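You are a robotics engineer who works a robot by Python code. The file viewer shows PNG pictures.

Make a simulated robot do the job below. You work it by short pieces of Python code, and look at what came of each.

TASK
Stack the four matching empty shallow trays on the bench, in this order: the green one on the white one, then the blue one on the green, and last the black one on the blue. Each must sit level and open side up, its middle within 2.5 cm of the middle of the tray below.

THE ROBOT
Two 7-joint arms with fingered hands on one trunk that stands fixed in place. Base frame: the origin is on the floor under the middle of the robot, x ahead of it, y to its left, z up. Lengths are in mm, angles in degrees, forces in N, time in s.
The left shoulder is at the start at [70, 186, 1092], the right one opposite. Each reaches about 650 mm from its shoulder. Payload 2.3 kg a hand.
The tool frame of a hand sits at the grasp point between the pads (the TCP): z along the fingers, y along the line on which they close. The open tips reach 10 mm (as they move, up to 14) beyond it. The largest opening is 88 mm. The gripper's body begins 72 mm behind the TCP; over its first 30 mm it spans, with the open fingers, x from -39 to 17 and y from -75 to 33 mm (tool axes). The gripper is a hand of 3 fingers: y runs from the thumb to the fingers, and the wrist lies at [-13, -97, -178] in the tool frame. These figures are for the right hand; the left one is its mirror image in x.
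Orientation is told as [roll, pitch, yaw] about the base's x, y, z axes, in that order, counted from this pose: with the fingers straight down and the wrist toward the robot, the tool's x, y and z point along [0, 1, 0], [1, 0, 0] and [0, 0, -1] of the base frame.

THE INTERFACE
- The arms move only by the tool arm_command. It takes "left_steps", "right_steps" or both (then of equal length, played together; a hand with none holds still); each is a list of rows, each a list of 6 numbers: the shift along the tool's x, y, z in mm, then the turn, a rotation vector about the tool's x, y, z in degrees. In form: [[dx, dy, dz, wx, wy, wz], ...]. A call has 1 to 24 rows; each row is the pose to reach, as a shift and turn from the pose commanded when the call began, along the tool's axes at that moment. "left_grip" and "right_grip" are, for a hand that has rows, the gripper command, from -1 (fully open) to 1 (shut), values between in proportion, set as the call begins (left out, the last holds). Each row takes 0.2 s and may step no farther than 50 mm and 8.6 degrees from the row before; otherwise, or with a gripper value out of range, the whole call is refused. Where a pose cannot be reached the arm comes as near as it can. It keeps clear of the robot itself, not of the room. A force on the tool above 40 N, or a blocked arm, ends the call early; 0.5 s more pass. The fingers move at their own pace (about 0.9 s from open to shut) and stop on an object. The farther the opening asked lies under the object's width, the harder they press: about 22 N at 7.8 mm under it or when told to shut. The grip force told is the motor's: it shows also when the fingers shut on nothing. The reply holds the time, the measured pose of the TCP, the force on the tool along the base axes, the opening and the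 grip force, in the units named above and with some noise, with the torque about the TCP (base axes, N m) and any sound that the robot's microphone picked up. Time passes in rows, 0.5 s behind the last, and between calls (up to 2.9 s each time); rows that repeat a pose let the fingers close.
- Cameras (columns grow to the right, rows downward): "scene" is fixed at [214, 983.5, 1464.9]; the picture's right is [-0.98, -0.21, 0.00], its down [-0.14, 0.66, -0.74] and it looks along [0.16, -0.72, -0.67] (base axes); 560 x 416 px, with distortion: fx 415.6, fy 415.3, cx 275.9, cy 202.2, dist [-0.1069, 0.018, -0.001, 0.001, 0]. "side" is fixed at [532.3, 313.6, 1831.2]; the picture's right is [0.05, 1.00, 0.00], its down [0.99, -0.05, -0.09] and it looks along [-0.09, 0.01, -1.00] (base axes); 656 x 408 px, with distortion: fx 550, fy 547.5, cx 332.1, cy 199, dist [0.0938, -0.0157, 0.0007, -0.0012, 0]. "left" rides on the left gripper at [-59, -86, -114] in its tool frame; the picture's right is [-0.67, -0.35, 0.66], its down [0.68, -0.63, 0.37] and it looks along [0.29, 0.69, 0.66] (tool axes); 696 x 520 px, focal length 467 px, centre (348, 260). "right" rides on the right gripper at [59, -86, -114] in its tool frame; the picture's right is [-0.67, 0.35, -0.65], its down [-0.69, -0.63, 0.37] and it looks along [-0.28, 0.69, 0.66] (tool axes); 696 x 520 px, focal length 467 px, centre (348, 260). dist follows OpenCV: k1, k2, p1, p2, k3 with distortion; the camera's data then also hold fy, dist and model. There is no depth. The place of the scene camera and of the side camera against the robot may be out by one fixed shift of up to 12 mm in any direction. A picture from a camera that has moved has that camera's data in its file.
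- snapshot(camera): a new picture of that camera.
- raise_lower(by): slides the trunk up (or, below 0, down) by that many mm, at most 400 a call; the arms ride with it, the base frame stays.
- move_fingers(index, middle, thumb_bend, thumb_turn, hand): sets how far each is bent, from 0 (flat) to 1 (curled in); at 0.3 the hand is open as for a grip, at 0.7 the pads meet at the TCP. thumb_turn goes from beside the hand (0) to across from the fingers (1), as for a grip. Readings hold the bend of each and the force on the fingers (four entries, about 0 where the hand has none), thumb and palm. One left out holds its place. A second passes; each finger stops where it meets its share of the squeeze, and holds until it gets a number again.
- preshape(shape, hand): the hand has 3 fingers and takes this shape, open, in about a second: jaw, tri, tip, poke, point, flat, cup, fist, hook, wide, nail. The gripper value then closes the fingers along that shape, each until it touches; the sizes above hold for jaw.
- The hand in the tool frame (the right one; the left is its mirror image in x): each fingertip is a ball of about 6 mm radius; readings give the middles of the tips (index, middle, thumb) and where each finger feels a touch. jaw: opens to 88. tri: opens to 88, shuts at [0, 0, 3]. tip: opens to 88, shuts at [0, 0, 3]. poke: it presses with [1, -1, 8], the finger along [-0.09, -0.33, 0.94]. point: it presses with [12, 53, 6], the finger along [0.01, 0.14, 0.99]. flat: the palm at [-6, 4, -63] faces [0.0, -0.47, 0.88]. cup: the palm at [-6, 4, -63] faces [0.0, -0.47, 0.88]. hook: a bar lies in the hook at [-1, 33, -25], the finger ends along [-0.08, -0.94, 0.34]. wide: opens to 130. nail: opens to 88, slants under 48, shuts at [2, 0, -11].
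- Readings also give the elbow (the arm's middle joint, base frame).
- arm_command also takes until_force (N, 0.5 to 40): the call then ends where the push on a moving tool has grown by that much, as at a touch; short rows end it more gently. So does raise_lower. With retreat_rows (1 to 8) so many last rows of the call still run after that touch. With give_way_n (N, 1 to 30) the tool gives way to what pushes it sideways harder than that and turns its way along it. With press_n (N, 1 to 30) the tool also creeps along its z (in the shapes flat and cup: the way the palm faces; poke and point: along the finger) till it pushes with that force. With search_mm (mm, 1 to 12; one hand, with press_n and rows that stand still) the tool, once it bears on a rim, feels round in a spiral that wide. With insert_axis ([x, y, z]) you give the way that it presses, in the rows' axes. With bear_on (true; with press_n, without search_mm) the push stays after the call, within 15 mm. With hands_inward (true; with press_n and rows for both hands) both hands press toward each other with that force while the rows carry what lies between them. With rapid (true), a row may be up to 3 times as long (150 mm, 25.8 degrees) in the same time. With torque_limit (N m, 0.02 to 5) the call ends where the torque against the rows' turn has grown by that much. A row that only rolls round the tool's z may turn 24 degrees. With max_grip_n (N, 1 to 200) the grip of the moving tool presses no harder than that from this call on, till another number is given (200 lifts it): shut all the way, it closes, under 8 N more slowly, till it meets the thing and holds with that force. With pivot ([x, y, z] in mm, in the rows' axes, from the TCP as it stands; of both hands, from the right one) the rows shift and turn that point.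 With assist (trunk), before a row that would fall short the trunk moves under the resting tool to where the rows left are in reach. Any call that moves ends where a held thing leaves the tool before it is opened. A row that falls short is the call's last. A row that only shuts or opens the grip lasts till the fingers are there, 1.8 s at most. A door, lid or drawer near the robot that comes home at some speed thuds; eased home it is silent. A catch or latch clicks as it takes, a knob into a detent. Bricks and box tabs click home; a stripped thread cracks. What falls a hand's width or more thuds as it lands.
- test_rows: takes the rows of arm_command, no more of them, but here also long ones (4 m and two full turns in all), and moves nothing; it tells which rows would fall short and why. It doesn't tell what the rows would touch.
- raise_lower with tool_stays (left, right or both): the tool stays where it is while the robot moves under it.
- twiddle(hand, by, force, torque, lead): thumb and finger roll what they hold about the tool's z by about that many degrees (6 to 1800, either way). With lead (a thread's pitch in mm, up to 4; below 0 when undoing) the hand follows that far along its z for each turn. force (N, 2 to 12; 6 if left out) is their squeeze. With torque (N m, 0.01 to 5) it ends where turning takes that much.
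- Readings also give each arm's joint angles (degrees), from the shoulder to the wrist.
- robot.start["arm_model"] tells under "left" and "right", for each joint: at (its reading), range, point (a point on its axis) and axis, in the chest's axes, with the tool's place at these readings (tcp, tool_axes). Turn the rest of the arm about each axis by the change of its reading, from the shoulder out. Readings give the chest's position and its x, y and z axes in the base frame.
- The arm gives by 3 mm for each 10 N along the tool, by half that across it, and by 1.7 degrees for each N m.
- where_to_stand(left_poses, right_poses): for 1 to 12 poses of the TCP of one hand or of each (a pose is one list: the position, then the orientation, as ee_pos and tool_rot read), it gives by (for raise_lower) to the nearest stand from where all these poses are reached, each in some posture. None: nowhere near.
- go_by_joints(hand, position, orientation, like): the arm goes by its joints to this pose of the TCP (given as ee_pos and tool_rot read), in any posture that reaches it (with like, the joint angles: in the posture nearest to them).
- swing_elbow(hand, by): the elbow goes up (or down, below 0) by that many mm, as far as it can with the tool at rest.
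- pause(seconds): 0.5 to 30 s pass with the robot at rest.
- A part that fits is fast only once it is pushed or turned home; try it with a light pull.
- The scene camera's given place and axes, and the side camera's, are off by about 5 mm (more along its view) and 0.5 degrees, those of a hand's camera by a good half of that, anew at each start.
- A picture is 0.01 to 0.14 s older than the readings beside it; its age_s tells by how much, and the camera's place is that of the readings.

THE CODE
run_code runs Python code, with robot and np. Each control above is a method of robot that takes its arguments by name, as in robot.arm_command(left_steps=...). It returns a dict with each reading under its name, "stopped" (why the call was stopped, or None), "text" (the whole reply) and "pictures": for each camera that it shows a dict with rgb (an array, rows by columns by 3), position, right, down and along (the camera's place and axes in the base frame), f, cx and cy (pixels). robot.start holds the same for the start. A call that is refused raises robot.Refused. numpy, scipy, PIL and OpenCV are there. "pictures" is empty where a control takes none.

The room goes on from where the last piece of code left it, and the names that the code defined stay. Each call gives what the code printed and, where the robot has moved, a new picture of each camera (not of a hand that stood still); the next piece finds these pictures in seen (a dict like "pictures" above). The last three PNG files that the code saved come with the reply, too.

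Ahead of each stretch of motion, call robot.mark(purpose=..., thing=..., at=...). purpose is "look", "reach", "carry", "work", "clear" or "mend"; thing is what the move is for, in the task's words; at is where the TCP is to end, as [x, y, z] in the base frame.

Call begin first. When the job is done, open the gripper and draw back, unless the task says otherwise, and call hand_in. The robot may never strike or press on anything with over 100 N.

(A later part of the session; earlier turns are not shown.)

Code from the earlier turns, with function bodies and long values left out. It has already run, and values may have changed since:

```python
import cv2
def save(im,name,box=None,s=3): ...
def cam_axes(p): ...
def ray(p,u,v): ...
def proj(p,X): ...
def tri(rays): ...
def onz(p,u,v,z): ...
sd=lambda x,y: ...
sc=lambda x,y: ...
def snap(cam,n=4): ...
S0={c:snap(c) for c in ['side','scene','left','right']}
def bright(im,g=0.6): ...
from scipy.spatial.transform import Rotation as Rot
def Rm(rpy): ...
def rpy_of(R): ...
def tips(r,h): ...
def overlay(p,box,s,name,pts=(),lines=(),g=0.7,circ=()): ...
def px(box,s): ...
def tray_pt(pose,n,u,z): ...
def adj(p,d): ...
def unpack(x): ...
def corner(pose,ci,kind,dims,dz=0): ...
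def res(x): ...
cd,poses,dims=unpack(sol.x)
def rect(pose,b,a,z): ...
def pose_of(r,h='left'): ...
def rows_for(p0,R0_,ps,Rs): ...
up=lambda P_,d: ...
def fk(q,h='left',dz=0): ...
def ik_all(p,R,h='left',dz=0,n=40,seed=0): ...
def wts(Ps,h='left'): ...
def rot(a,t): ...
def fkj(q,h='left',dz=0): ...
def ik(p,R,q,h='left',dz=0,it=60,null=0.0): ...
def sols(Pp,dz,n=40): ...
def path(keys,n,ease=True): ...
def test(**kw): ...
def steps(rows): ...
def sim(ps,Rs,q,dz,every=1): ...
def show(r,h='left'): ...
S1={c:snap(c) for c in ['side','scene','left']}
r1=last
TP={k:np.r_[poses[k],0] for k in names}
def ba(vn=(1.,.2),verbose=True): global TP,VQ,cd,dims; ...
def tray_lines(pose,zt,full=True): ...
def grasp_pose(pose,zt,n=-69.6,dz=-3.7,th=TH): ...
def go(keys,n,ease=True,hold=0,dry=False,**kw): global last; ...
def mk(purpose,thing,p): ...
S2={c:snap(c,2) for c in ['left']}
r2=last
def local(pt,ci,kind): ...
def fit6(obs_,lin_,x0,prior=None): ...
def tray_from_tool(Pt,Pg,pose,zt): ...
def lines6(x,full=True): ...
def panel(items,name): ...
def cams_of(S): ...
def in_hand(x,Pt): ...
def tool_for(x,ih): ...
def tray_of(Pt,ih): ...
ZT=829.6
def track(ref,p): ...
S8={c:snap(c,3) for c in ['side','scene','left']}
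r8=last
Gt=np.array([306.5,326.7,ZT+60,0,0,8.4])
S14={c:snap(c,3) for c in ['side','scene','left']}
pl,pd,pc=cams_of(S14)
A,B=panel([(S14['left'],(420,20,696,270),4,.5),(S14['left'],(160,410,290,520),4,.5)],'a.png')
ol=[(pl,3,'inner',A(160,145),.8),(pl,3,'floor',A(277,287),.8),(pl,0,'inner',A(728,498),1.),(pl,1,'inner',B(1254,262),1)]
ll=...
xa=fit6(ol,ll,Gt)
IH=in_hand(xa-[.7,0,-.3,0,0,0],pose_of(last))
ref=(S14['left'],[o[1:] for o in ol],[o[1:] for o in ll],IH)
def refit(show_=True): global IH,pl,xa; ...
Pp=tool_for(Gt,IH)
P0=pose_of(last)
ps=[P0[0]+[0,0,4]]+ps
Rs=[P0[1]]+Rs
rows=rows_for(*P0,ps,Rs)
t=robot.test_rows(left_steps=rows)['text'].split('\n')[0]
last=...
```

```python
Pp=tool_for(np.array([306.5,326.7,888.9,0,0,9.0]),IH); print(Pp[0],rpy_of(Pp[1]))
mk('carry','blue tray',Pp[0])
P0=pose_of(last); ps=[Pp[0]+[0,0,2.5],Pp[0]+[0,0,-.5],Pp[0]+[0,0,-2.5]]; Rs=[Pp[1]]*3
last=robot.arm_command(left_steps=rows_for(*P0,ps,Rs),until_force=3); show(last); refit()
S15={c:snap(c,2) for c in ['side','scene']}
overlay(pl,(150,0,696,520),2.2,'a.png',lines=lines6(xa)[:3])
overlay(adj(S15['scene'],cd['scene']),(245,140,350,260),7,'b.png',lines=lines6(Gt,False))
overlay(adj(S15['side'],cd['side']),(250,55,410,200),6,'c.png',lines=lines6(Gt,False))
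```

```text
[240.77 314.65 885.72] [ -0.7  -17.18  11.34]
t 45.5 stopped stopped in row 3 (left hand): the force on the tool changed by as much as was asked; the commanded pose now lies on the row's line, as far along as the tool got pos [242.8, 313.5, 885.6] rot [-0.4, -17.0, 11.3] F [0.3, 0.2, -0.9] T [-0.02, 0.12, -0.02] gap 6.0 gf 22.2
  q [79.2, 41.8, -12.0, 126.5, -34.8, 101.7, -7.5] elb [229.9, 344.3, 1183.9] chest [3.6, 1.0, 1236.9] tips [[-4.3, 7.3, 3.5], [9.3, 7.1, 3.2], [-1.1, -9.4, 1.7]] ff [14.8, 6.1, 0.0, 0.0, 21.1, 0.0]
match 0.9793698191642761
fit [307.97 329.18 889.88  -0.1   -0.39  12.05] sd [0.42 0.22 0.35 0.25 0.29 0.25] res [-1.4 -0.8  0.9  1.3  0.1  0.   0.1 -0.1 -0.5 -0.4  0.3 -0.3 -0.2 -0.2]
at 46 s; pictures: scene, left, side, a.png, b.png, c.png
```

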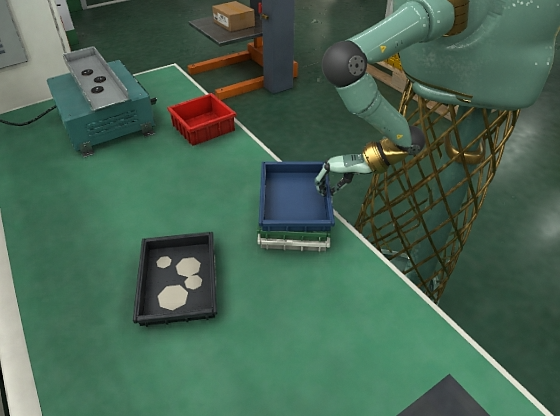

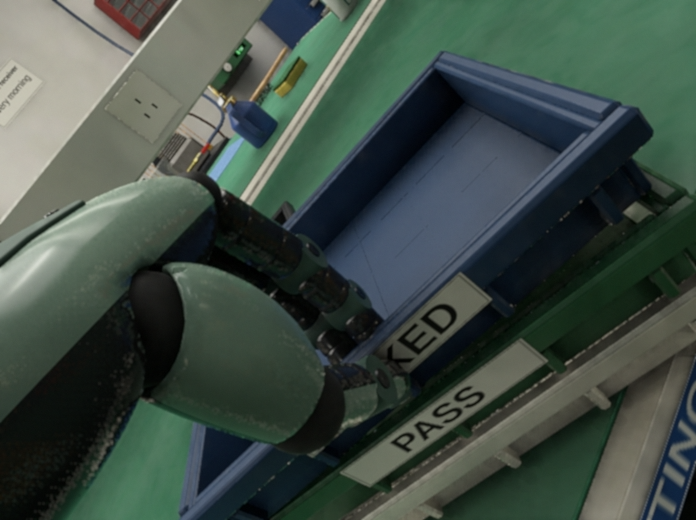

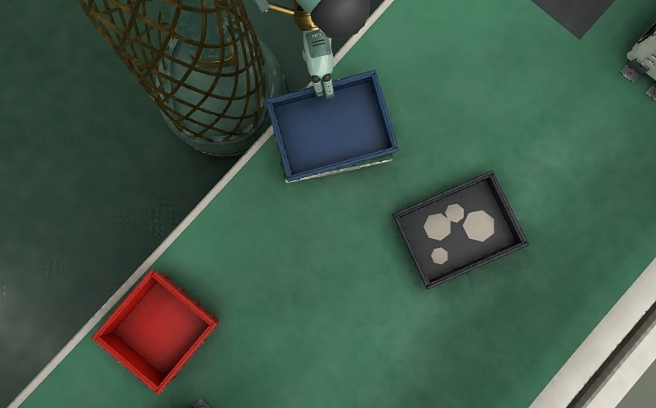

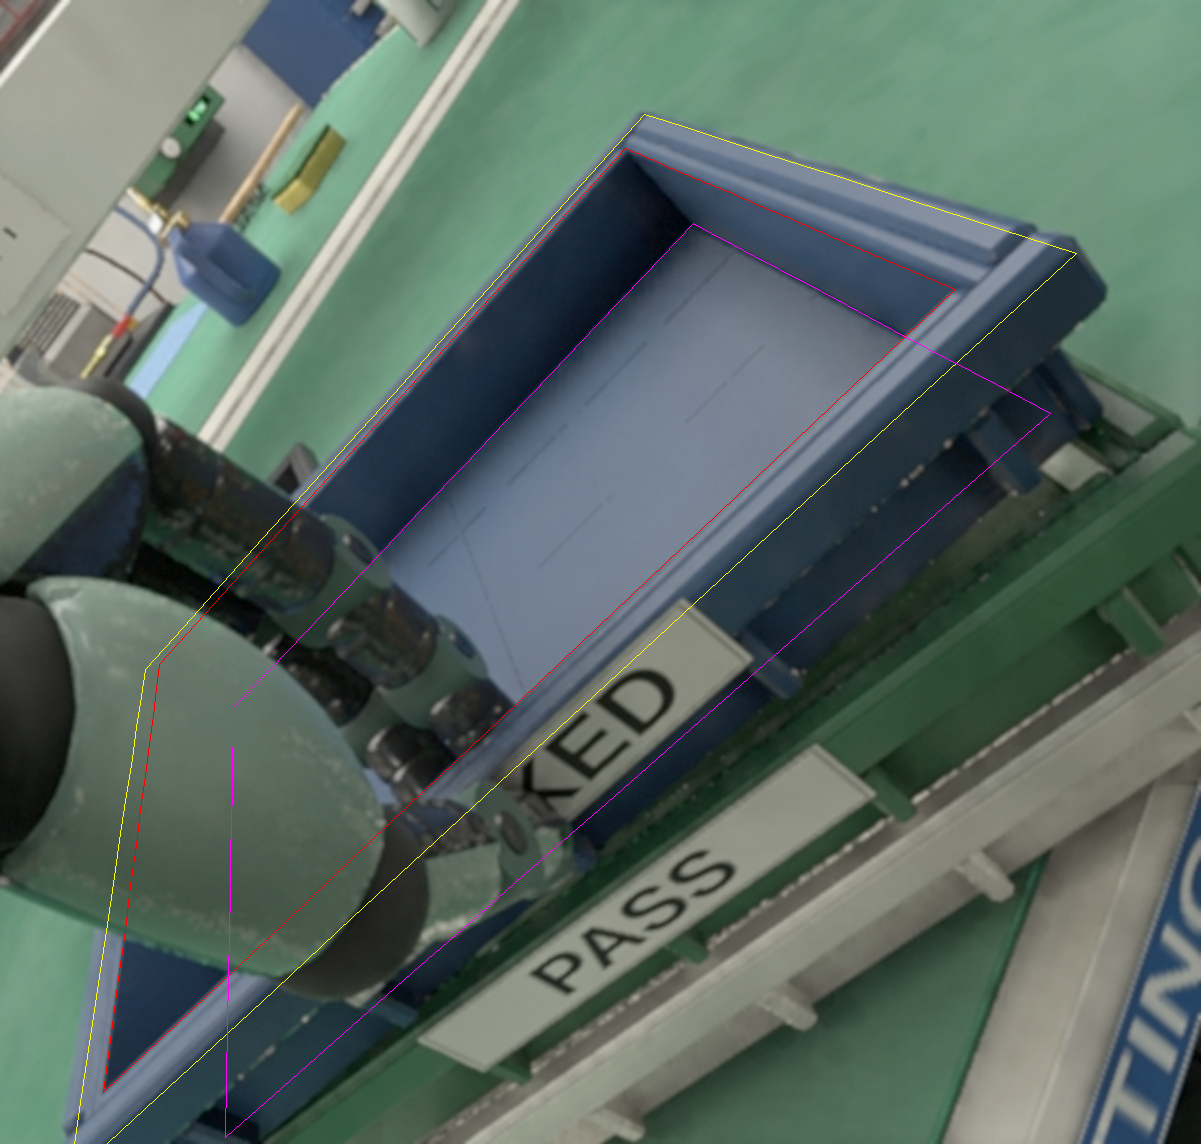

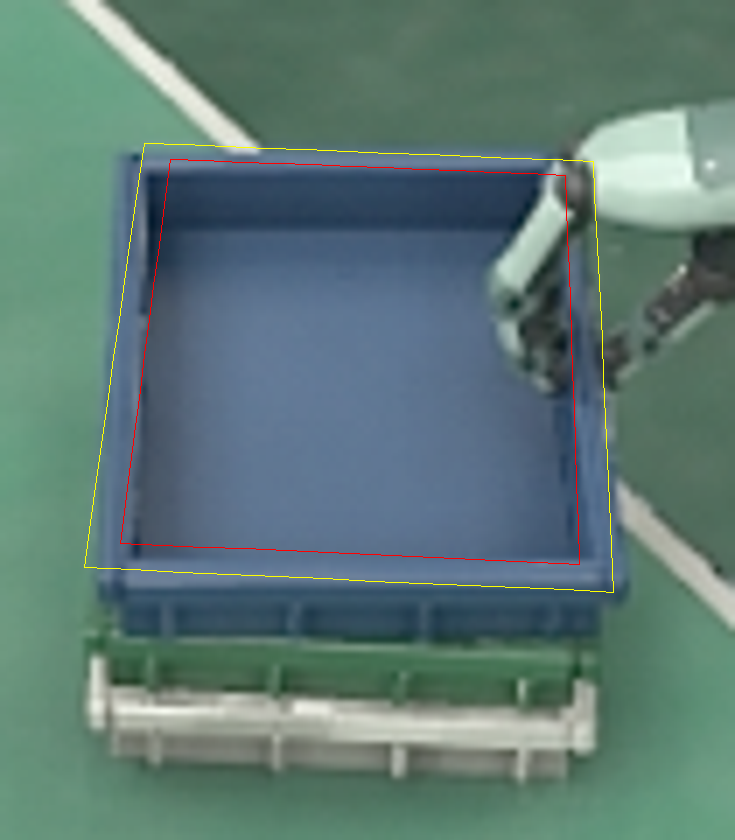

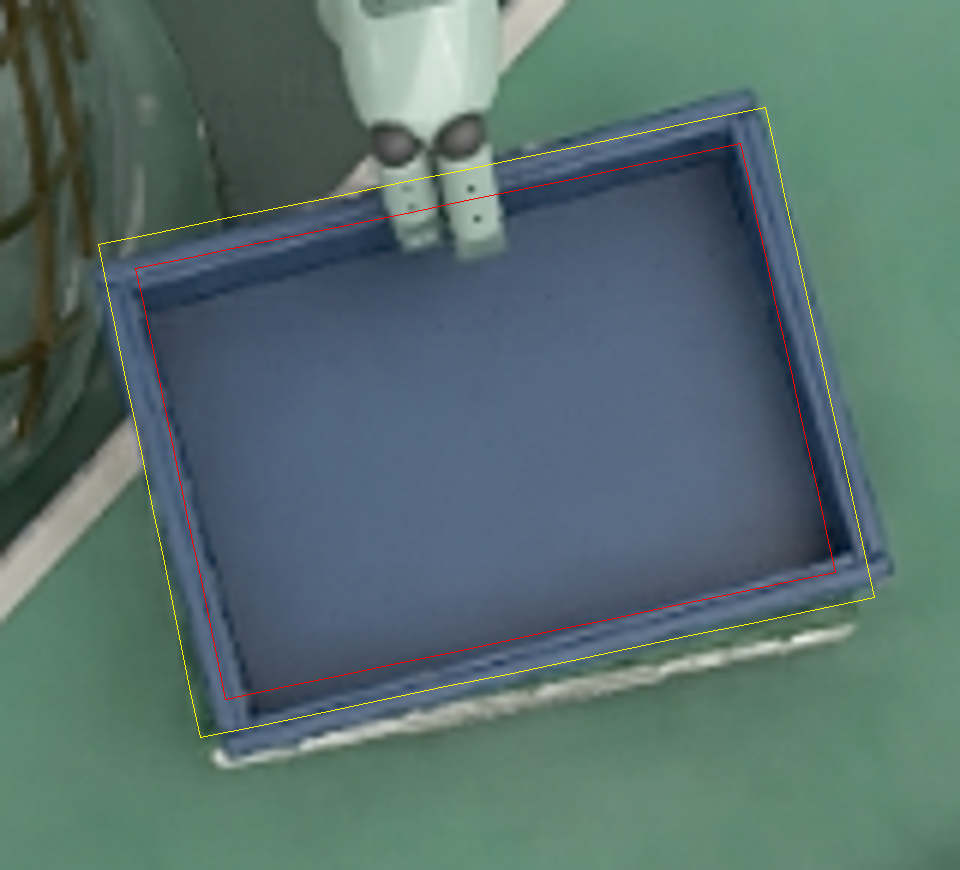

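```python
P0=pose_of(last)
mk('clear','blue tray',P0[0]+[8,2,46])
ps,Rs=path([P0,(P0[0]+[0,0,24],P0[1]),(P0[0]+[8,2,46],P0[1])],5)
rows=[[0.]*6]*4+rows_for(*P0,ps,Rs)
t=robot.test_rows(left_steps=rows)['text'].split('\n')[0]; print(t)
if t.startswith('every'):
    last=robot.arm_command(left_steps=rows,left_grip=0.3); show(last)
S16={c:snap(c,3) for c in ['side','scene','left']}; pl,pd,pc=cams_of(S16)
A,B=panel([(S16['left'],(440,80,696,330),4,.5),(S16['left'],(240,440,400,520),4,.5)],'a.png')
F,=panel([(S16['scene'],(245,140,350,260),9,.7)],'b.png')
E,=panel([(S16['side'],(250,55,410,200),7,.7)],'c.png')
```

```text
every row is in reach
t 48.5 stopped None pos [248.7, 316.5, 930.9] rot [-0.5, -17.0, 11.3] F [1.5, 0.4, -0.5] T [-0.01, -0.02, 0.01] gap 31.8 gf 0.1
  q [95.5, 42.6, -24.2, 137.3, -39.3, 100.0, -9.0] elb [235.3, 349.5, 1233.6] chest [4.0, 1.6, 1238.1] tips [[-5.5, 21.4, 3.2], [8.6, 20.5, 2.8], [-0.5, -23.4, 2.7]] ff [0.0, 0.0, 0.0, 0.0, 0.0, 0.0]
at 49 s; pictures: scene, left, side, a.png, b.png, c.png
```

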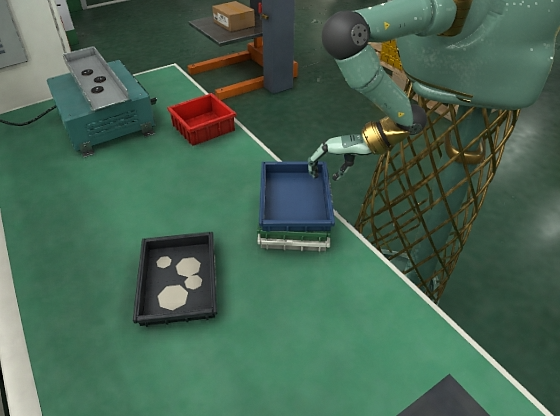

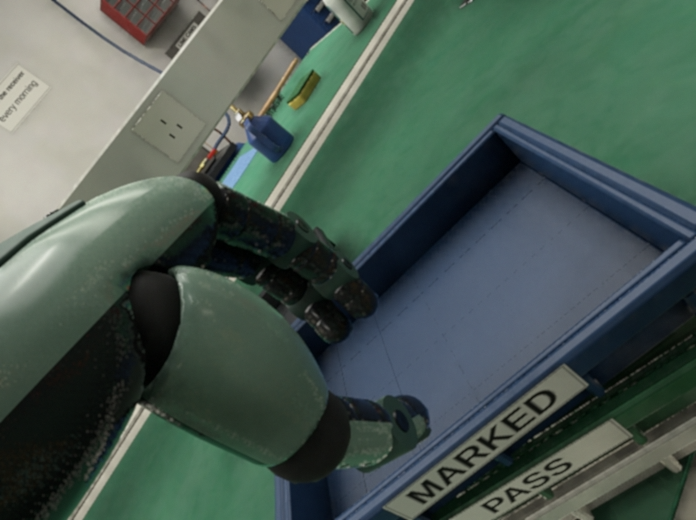

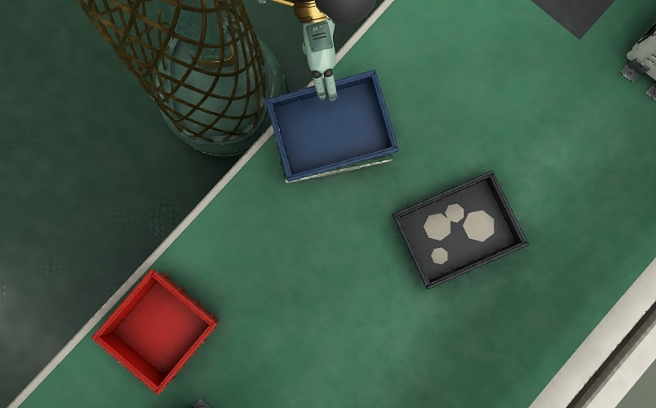

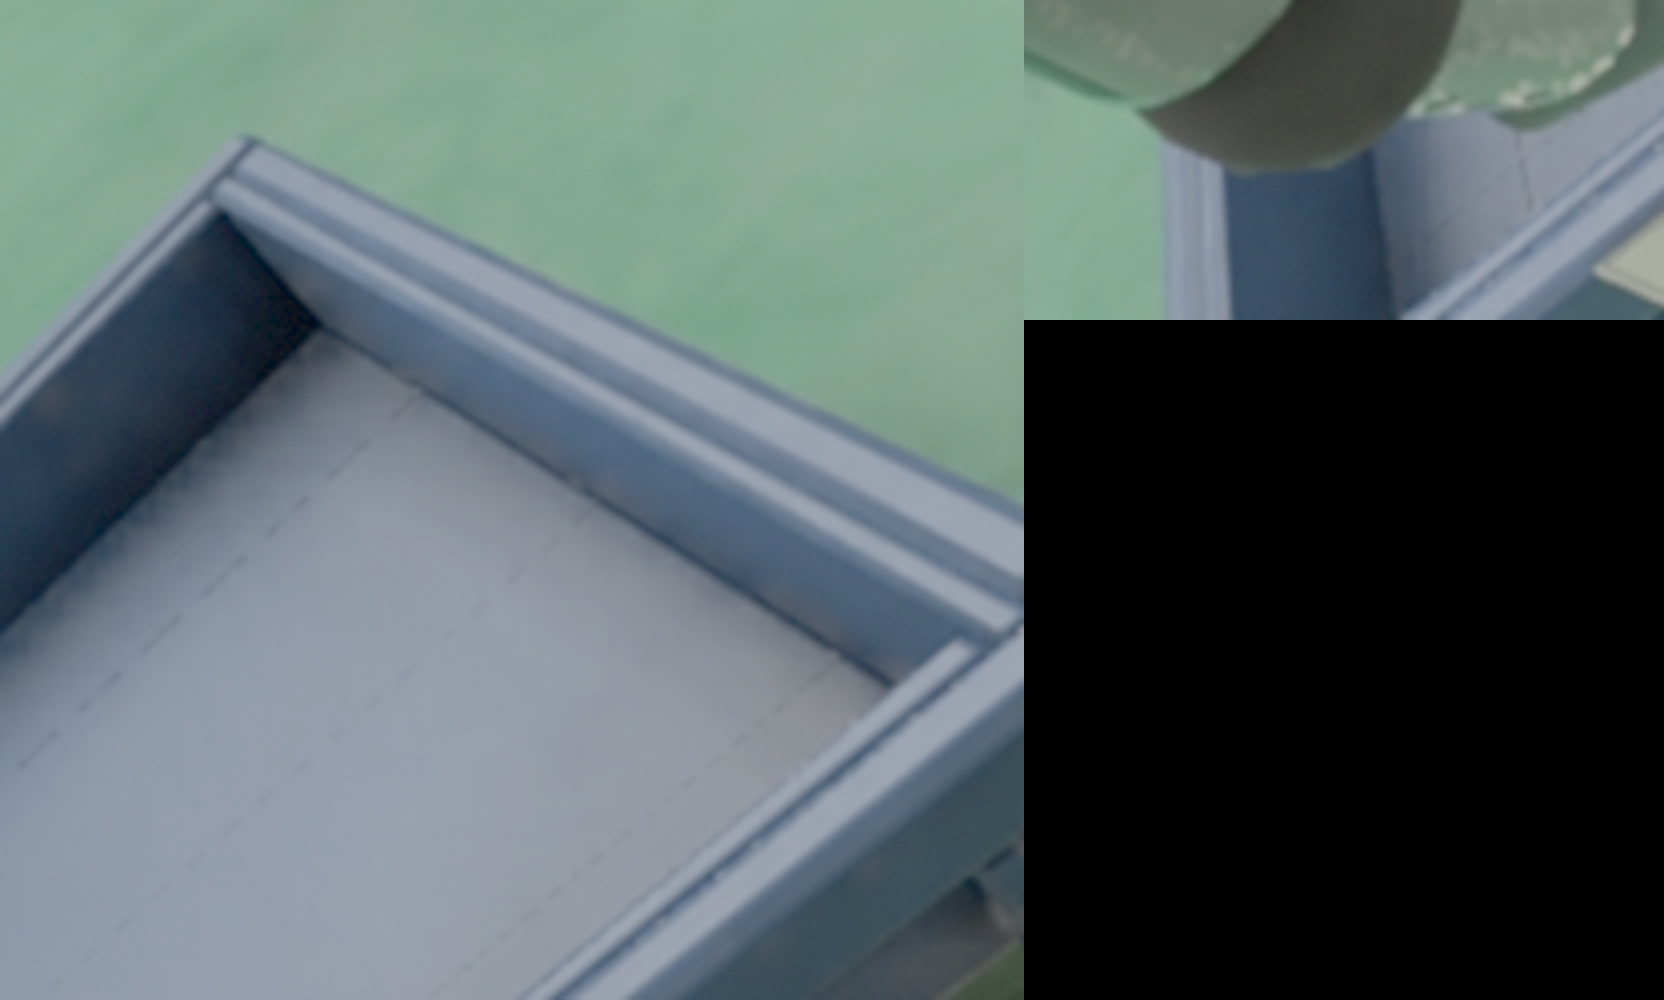

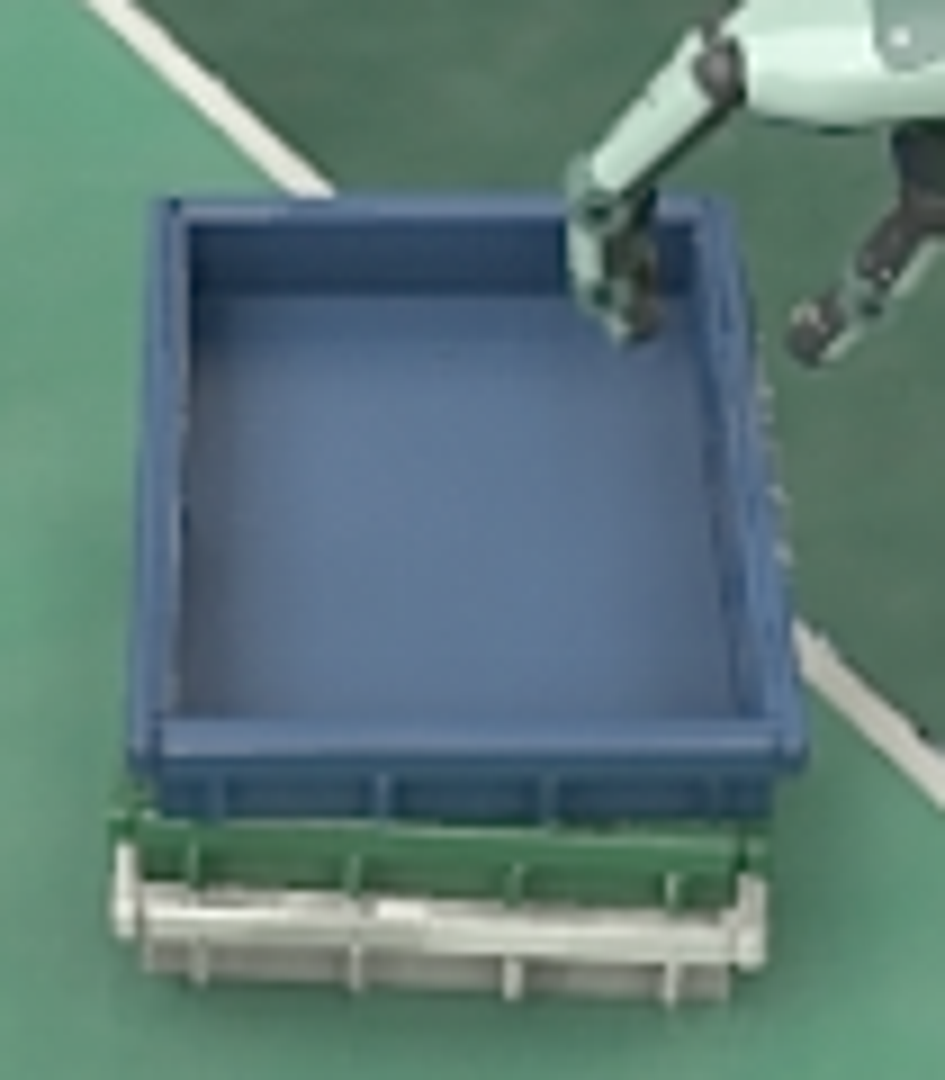

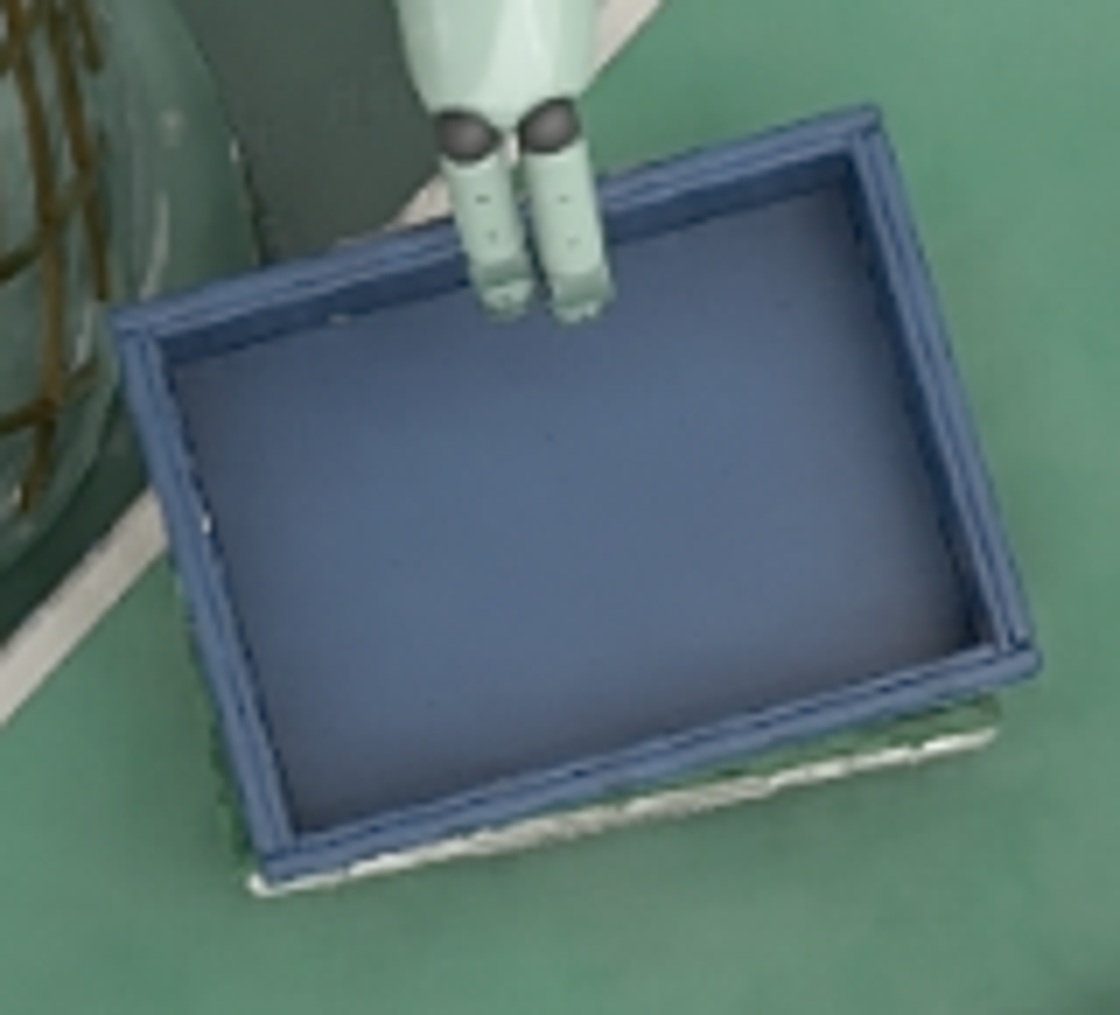

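```python
ol=[(pl,3,'inner',A(215,207),.8),(pl,3,'floor',A(320,327),.8),(pl,0,'inner',A(957,637),1.),(pl,3,'outer',A(245,130),2)]
ll=[(pl,3,'floor',A(893,687),.8),(pl,2,'inner',A(2,428),1),(pl,0,'inner',A(527,997),1),(pl,0,'inner',B(1402,317),1),(pl,1,'inner',B(1229,310),1),(pl,2,'floor',A(2,636),1)]
of=[(pd,1,'outer',E(878,103),.7),(pd,2,'outer',E(1045,672),.8),(pd,3,'outer',E(266,887),.7),(pd,0,'outer',E(103,314),.7),
(pd,1,'inner',E(852,148),.7),(pd,2,'inner',E(992,643),.7),(pd,3,'inner',E(295,838),.7),(pd,0,'inner',E(157,338),.7),
(pc,0,'outer',F(730,197),.9),(pc,3,'outer',F(153,197),.9),(pc,0,'inner',F(695,220),.9),(pc,1,'inner',F(765,716),.9),(pc,3,'inner',F(190,220),.9)]
xblue2=fit6(ol+of,ll,Gt)
Gk=grasp_pose(TP['black'],ZT,n=-69.2,dz=-3.6); print(Gk[0])
for h,dz in [(118,145),(0,57)]:
    qq,e,pts=ik(*up(Gk,h),[100,50,-10,50,-57,30,30],dz=dz,null=3); print(h,dz,qq.round(0),round(e,1),pts[3].round(0))
mk('reach','black tray',Gk[0])
if abs(xblue2[3:5]).max()<1.5 and go([(np.array([345,420,952.]),Rm([0,-15,16])),up(Gk,120)],11):
    last=robot.raise_lower(by=-90); show(last)
    S17={c:snap(c,3) for c in ['side','scene','left']}; pl,pd,pc=cams_of(S17)
    overlay(pl,(150,0,696,520),2.2,'b.png',lines=tray_lines(TP['black'],ZT),circ=[tips(last,'left')])
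    A,B=panel([(S17['left'],(430,60,696,300),4,.45),(S17['left'],(200,440,360,520),4,.45)],'a.png')
```

```text
fit [306.37 328.64 888.82   0.19  -0.44  12.24] sd [0.39 0.18 0.35 0.25 0.22 0.14] res [ 0.4 -0.2  0.7 -0.1 -0.  -0.1 -0.2  1.5 -0.8  0.4 -0.9 -1.1  0.4 -1.2  1.5  0.5 -0.7  0.3  0.2 -0.8 -0.1 -0.9 -0.1  0.6  0.6  1.   0.5  0.6  0.8
  0.5  0.7  0.6  0.4  0.2 -0.7  1.1 -1.8 -0.1 -0.5  0.2]
[434.84 524.98 826.  ]
118 145 [102.  52. -10.  59. -74.  26.  50.] 0.0 [ 212.  370. 1244.]
0 57 [ 90.  51.  -4.  51. -71.  28.  52.] 0.0 [ 217.  365. 1125.]
t 51.2 stopped None pos [436.5, 525.9, 944.8] rot [-0.4, -14.0, 20.4] F [-0.1, -1.0, 0.5] T [-0.02, 0.01, -0.04] gap 31.8 gf 0.1
  q [98.2, 42.3, -26.5, 59.5, -61.9, 36.8, 58.9] elb [234.6, 348.6, 1238.6] chest [4.8, 1.4, 1238.5] tips [[-5.5, 21.4, 3.2], [8.6, 20.5, 2.8], [-0.5, -23.4, 2.7]] ff [0.0, 0.0, 0.1, 0.0, 0.0, 0.0]
t 52.8 stopped None pos [436.9, 525.3, 855.8] rot [-0.4, -14.1, 20.4] F [0.3, -0.3, -0.4] T [-0.04, -0.01, -0.02] gap 31.8 gf 0.1
  q [98.5, 42.1, -27.0, 59.6, -61.9, 37.0, 59.2] elb [232.3, 349.3, 1149.0] chest [4.6, 2.2, 1147.1] tips [[-5.5, 21.4, 3.2], [8.6, 20.5, 2.8], [-0.5, -23.4, 2.7]] ff [0.0, 0.0, 0.1, 0.0, 0.0, 0.0]
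at 53 s; pictures: scene, right, left, side, b.png, a.png
```

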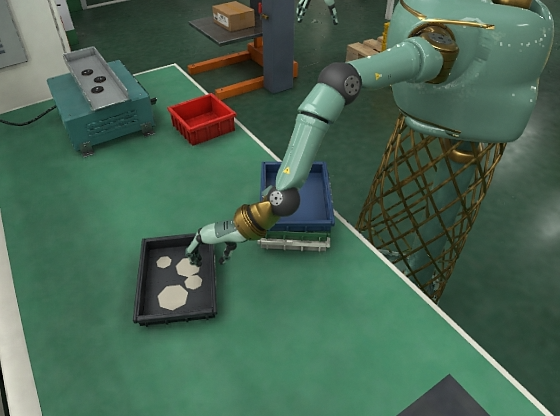

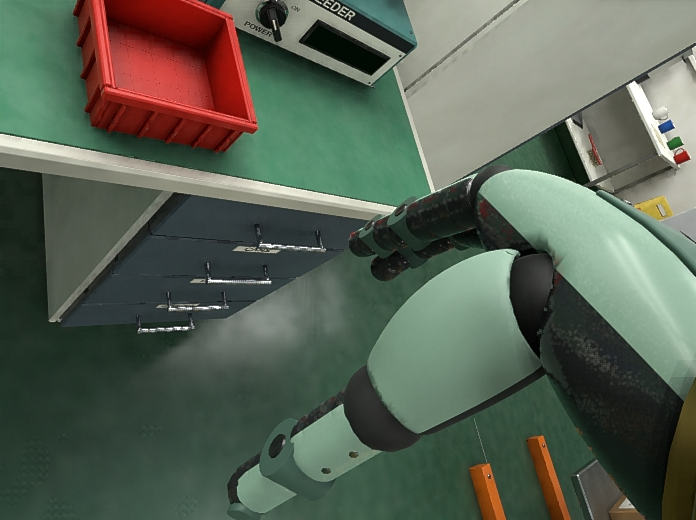

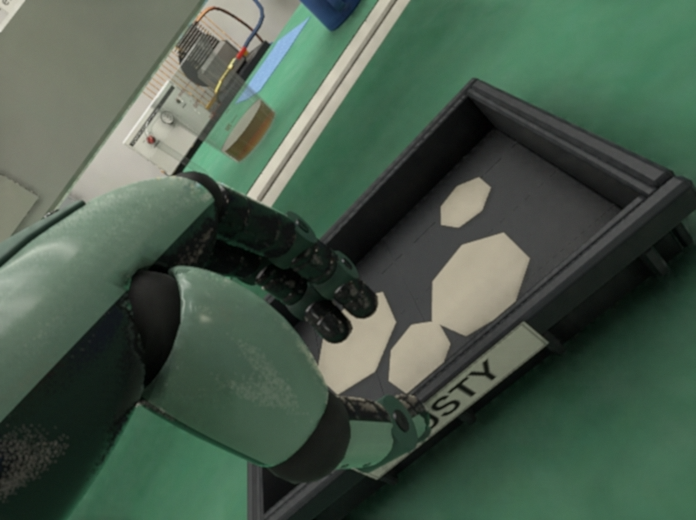

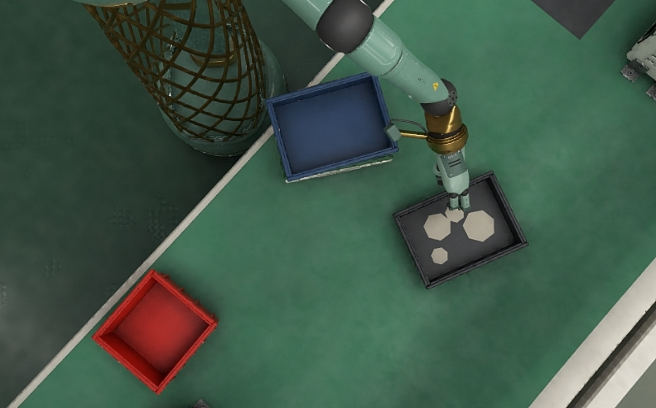

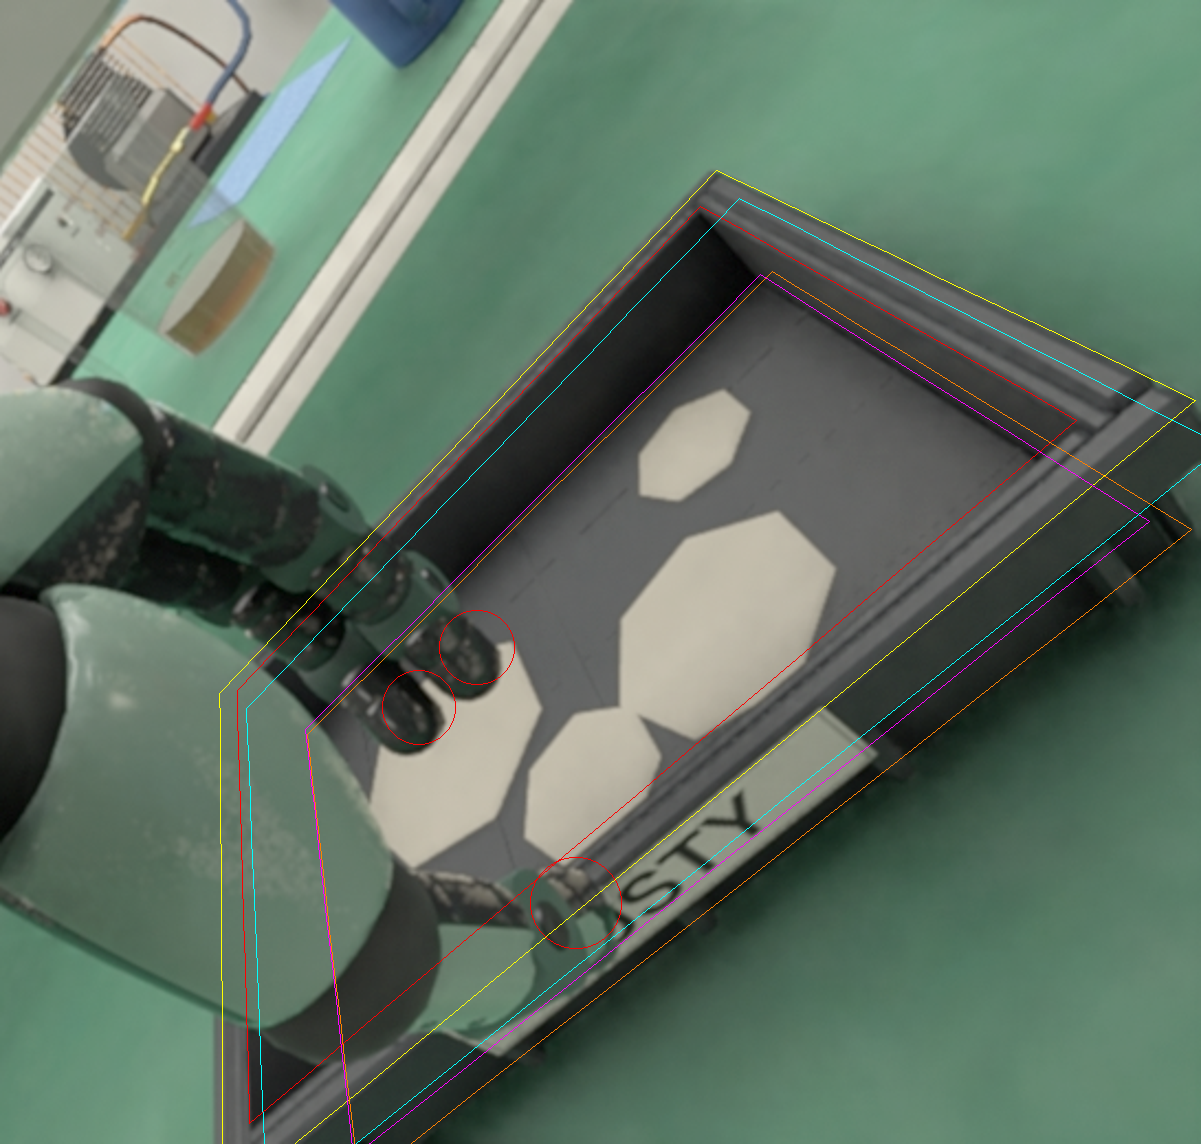

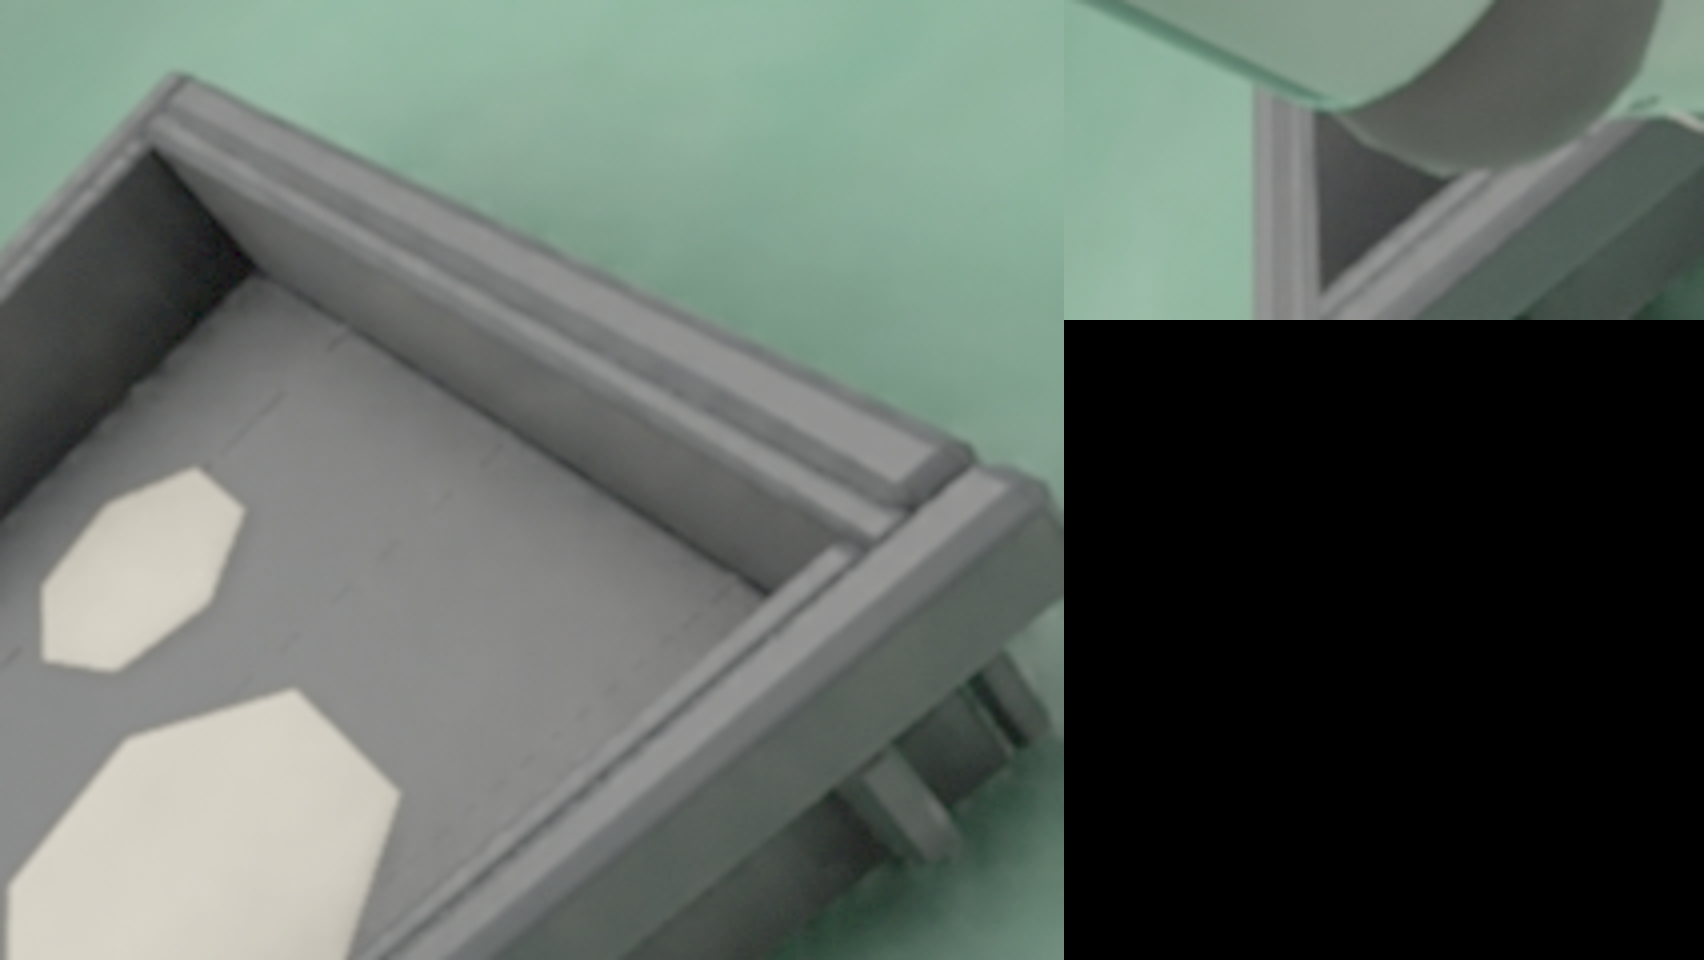

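```python
ol=[(pl,3,'inner',A(150,145),.8),(pl,3,'floor',A(257,272),.8),(pl,0,'inner',A(838,540),1.),(pl,3,'outer',A(177,67),2),(pl,1,'inner',B(1321,289),1)]
ll=[(pl,3,'floor',A(772,597),.8),(pl,2,'inner',A(2,300),1),(pl,0,'inner',A(352,955),1),(pl,1,'inner',B(1315,120),1),(pl,2,'floor',A(2,522),1)]
xk0=np.array([*TP['black'][:2],ZT,0,0,TP['black'][2]])
xblack=fit6(ol,ll,xk0,prior=np.array([10,10,2,.15,.15,3])); print(xk0)
# camera in the tool frame, from several stills
for S_,r_ in [(S0,robot.start),(S1,r1),(S2,r2),(S8,r8),(S17,last)]:
    Pt=pose_of(r_); print(Pt[1].T@(S_['left']['position']-Pt[0]),(cam_axes(S_['left'])@Pt[1])[2])
cp=S17['left']['position']; print(cp)
overlay(pd,(340,80,490,220),6,'a.png',circ=[cp],lines=lines6(xblue2,False))
overlay(pc,(190,150,340,270),6,'b.png',circ=[cp])
overlay(adj(S0['scene'],cd['scene']),(290,0,400,110),8,'c.png',circ=[S0['right']['position'],S0['left']['position']])
```

```text
fit [498.98 549.68 828.99   0.06  -0.16  20.54] sd [0.48 0.23 0.3  0.15 0.16 0.17] res [ 0.2 -0.1  0.9 -0.6 -0.8 -0.2  0.3  1.5  0.   1.1 -0.  -0.  -0.9 -0.  -0.9 -0.1  0.1 -0.3  0.4 -1.1  0.1]
[499.71 549.06 829.6    0.     0.    20.37]
[ -58.65  -84.5  -114.2 ] [0.29 0.69 0.66]
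[ -59.69  -85.05 -114.46] [0.28 0.7  0.66]
[ -60.39  -84.32 -114.85] [0.29 0.69 0.66]
[ -57.87  -82.39 -114.28] [0.29 0.69 0.66]
[ -57.48  -85.76 -114.76] [0.29 0.69 0.66]
[352.4 433.4 946.6]
at 53 s; pictures: a.png, b.png, c.png
```

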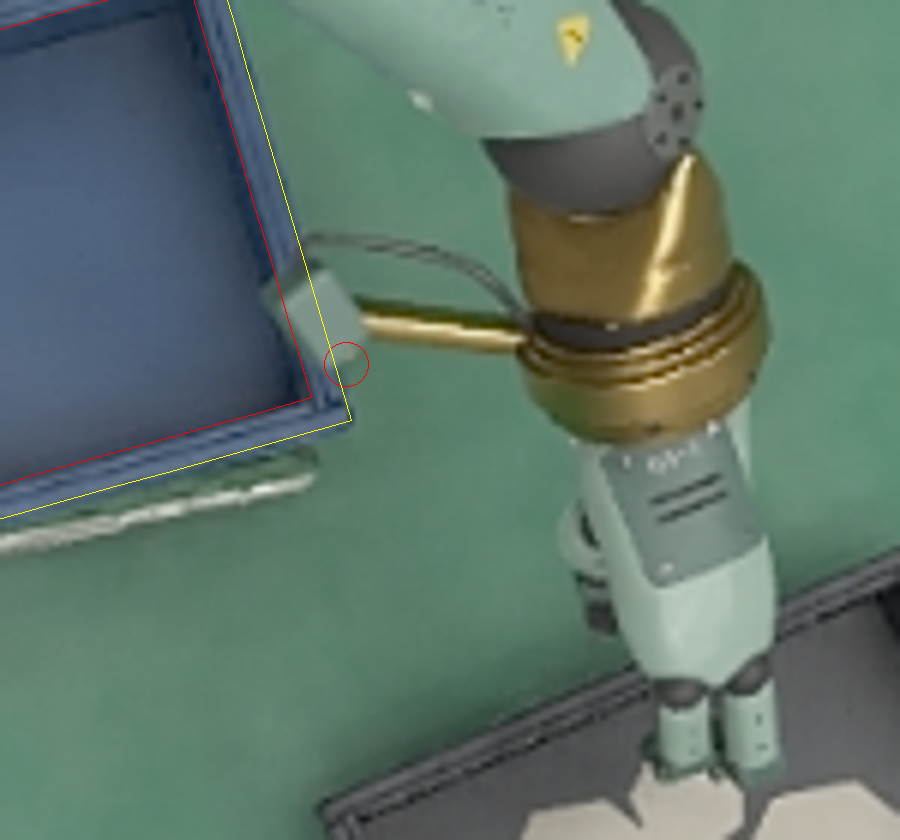

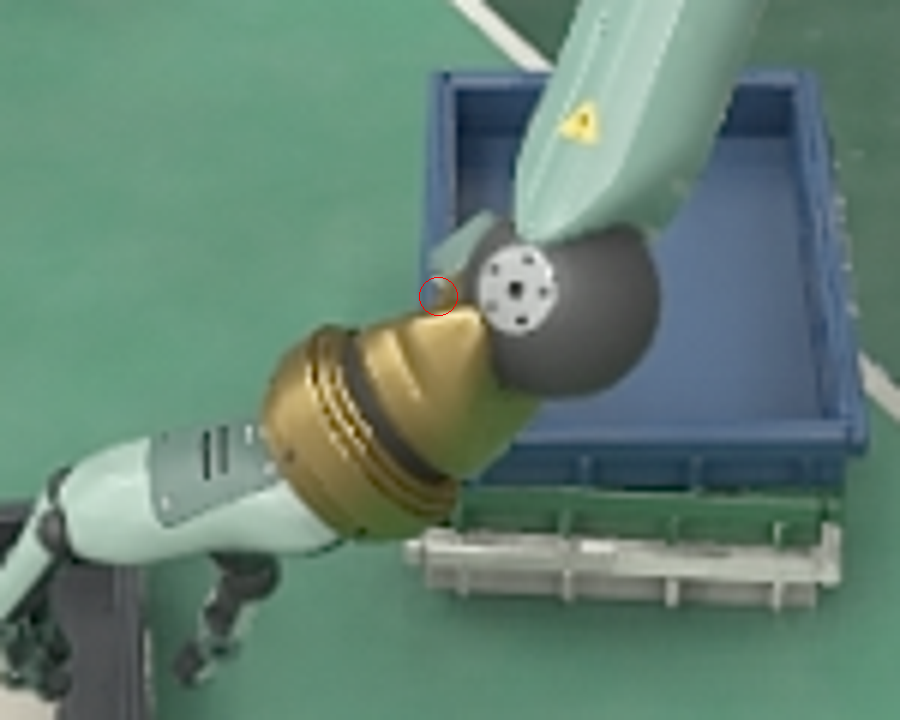

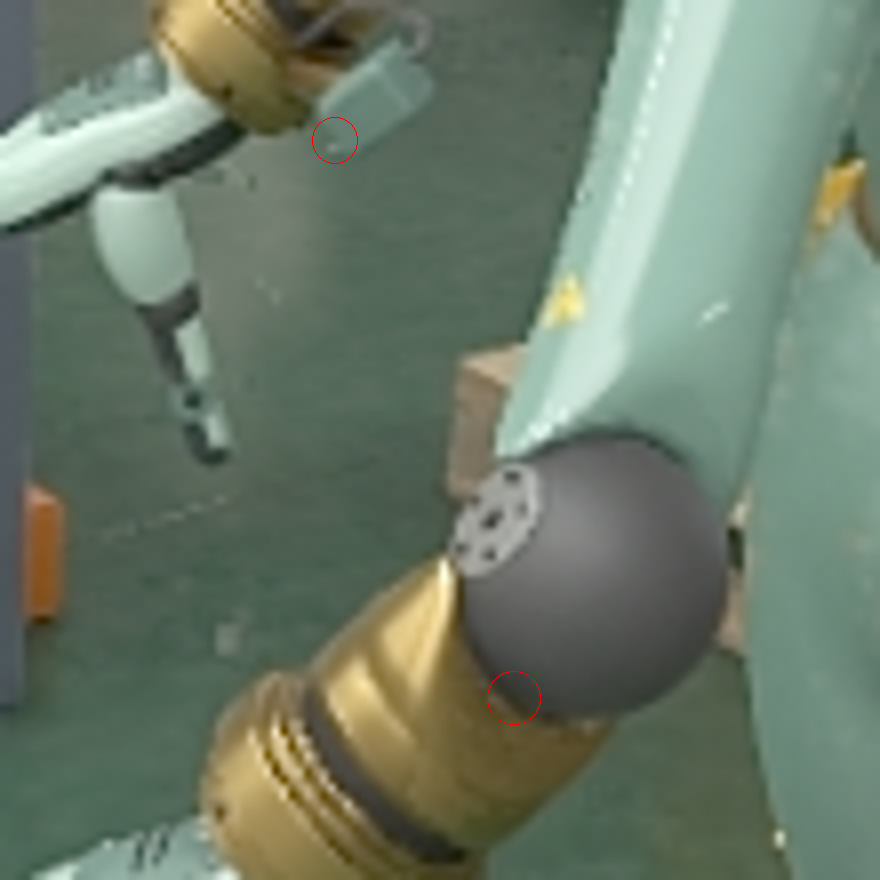

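```python
CO=np.array([-58.6,-84.6,-114.5])
def fix_pose():
    """the TCP's place from the hand camera's place, as the trays are measured with it"""
    global last
    p=robot.snapshot(camera='left')['pictures']['left']; R=Rm(last['left_tool_rot'])
    last=dict(last); new=np.array(p['position'])-R@CO; print('tcp by camera',new,'read',last['left_ee_pos']); last['left_ee_pos']=list(new)
fix_pose()
Gk=grasp_pose([xblack[0],xblack[1],xblack[5]],xblack[2],n=-69.2,dz=-3.6); print(Gk[0])
mk('reach','black tray',Gk[0])
ok=go([up(Gk,16),Gk],5,until_force=5)
if ok and not last['stopped']:
    fix_pose()
    Tt=tips(last,'left'); print(Rot.from_euler('z',-xblack[5],degrees=True).apply(Tt-xblack[:3]))
    err=Gk[0]-pose_of(last)[0]; print('err',err)
    if np.abs(err).max()<3:
        go([(Gk[0],pose_of(last)[1])],1,hold=7,left_grip=1); print(last.get('left_touch'))
```

```text
tcp by camera [435.4  525.93 855.77] read [436.9, 525.3, 855.8]
[434.17 525.4  825.39]
t 55.1 stopped None pos [434.4, 523.6, 826.1] rot [0.1, -14.1, 20.4] F [-0.2, -0.2, -0.5] T [0.01, 0.01, 0.03] gap 31.8 gf 0.0
  q [89.6, 42.4, -22.2, 54.3, -57.8, 36.8, 57.2] elb [229.8, 349.2, 1124.0] chest [4.6, 2.2, 1147.1] tips [[-5.5, 21.4, 3.2], [8.6, 20.5, 2.8], [-0.5, -23.4, 2.7]] ff [0.0, 0.0, 0.0, 0.0, 0.0, 0.0]
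tcp by camera [433.13 524.43 827.06] read [434.4, 523.6, 826.1]
[[-49.    -6.09   0.17]
 [-49.94   8.01   0.36]
 [-92.56  -0.99 -10.25]]
err [ 1.04  0.98 -1.67]
t 57.2 stopped None pos [434.8, 523.7, 824.6] rot [0.1, -14.1, 20.4] F [0.8, -0.6, -0.2] T [-0.02, 0.02, 0.0] gap 6.8 gf 21.9
  q [88.4, 42.5, -21.7, 52.8, -58.2, 36.6, 58.3] elb [232.3, 347.9, 1122.4] chest [4.9, 2.6, 1147.1] tips [[-6.4, 8.0, 2.8], [8.0, 8.6, 2.6], [-1.1, -9.3, 2.0]] ff [13.0, 7.6, 0.1, 0.0, 20.6, 0.0]
[[-6.0, 4.7, 1.6], [8.1, 4.4, 2.6], [-1.5, -4.6, 2.9]]
at 57 s; pictures: scene, left, side
```

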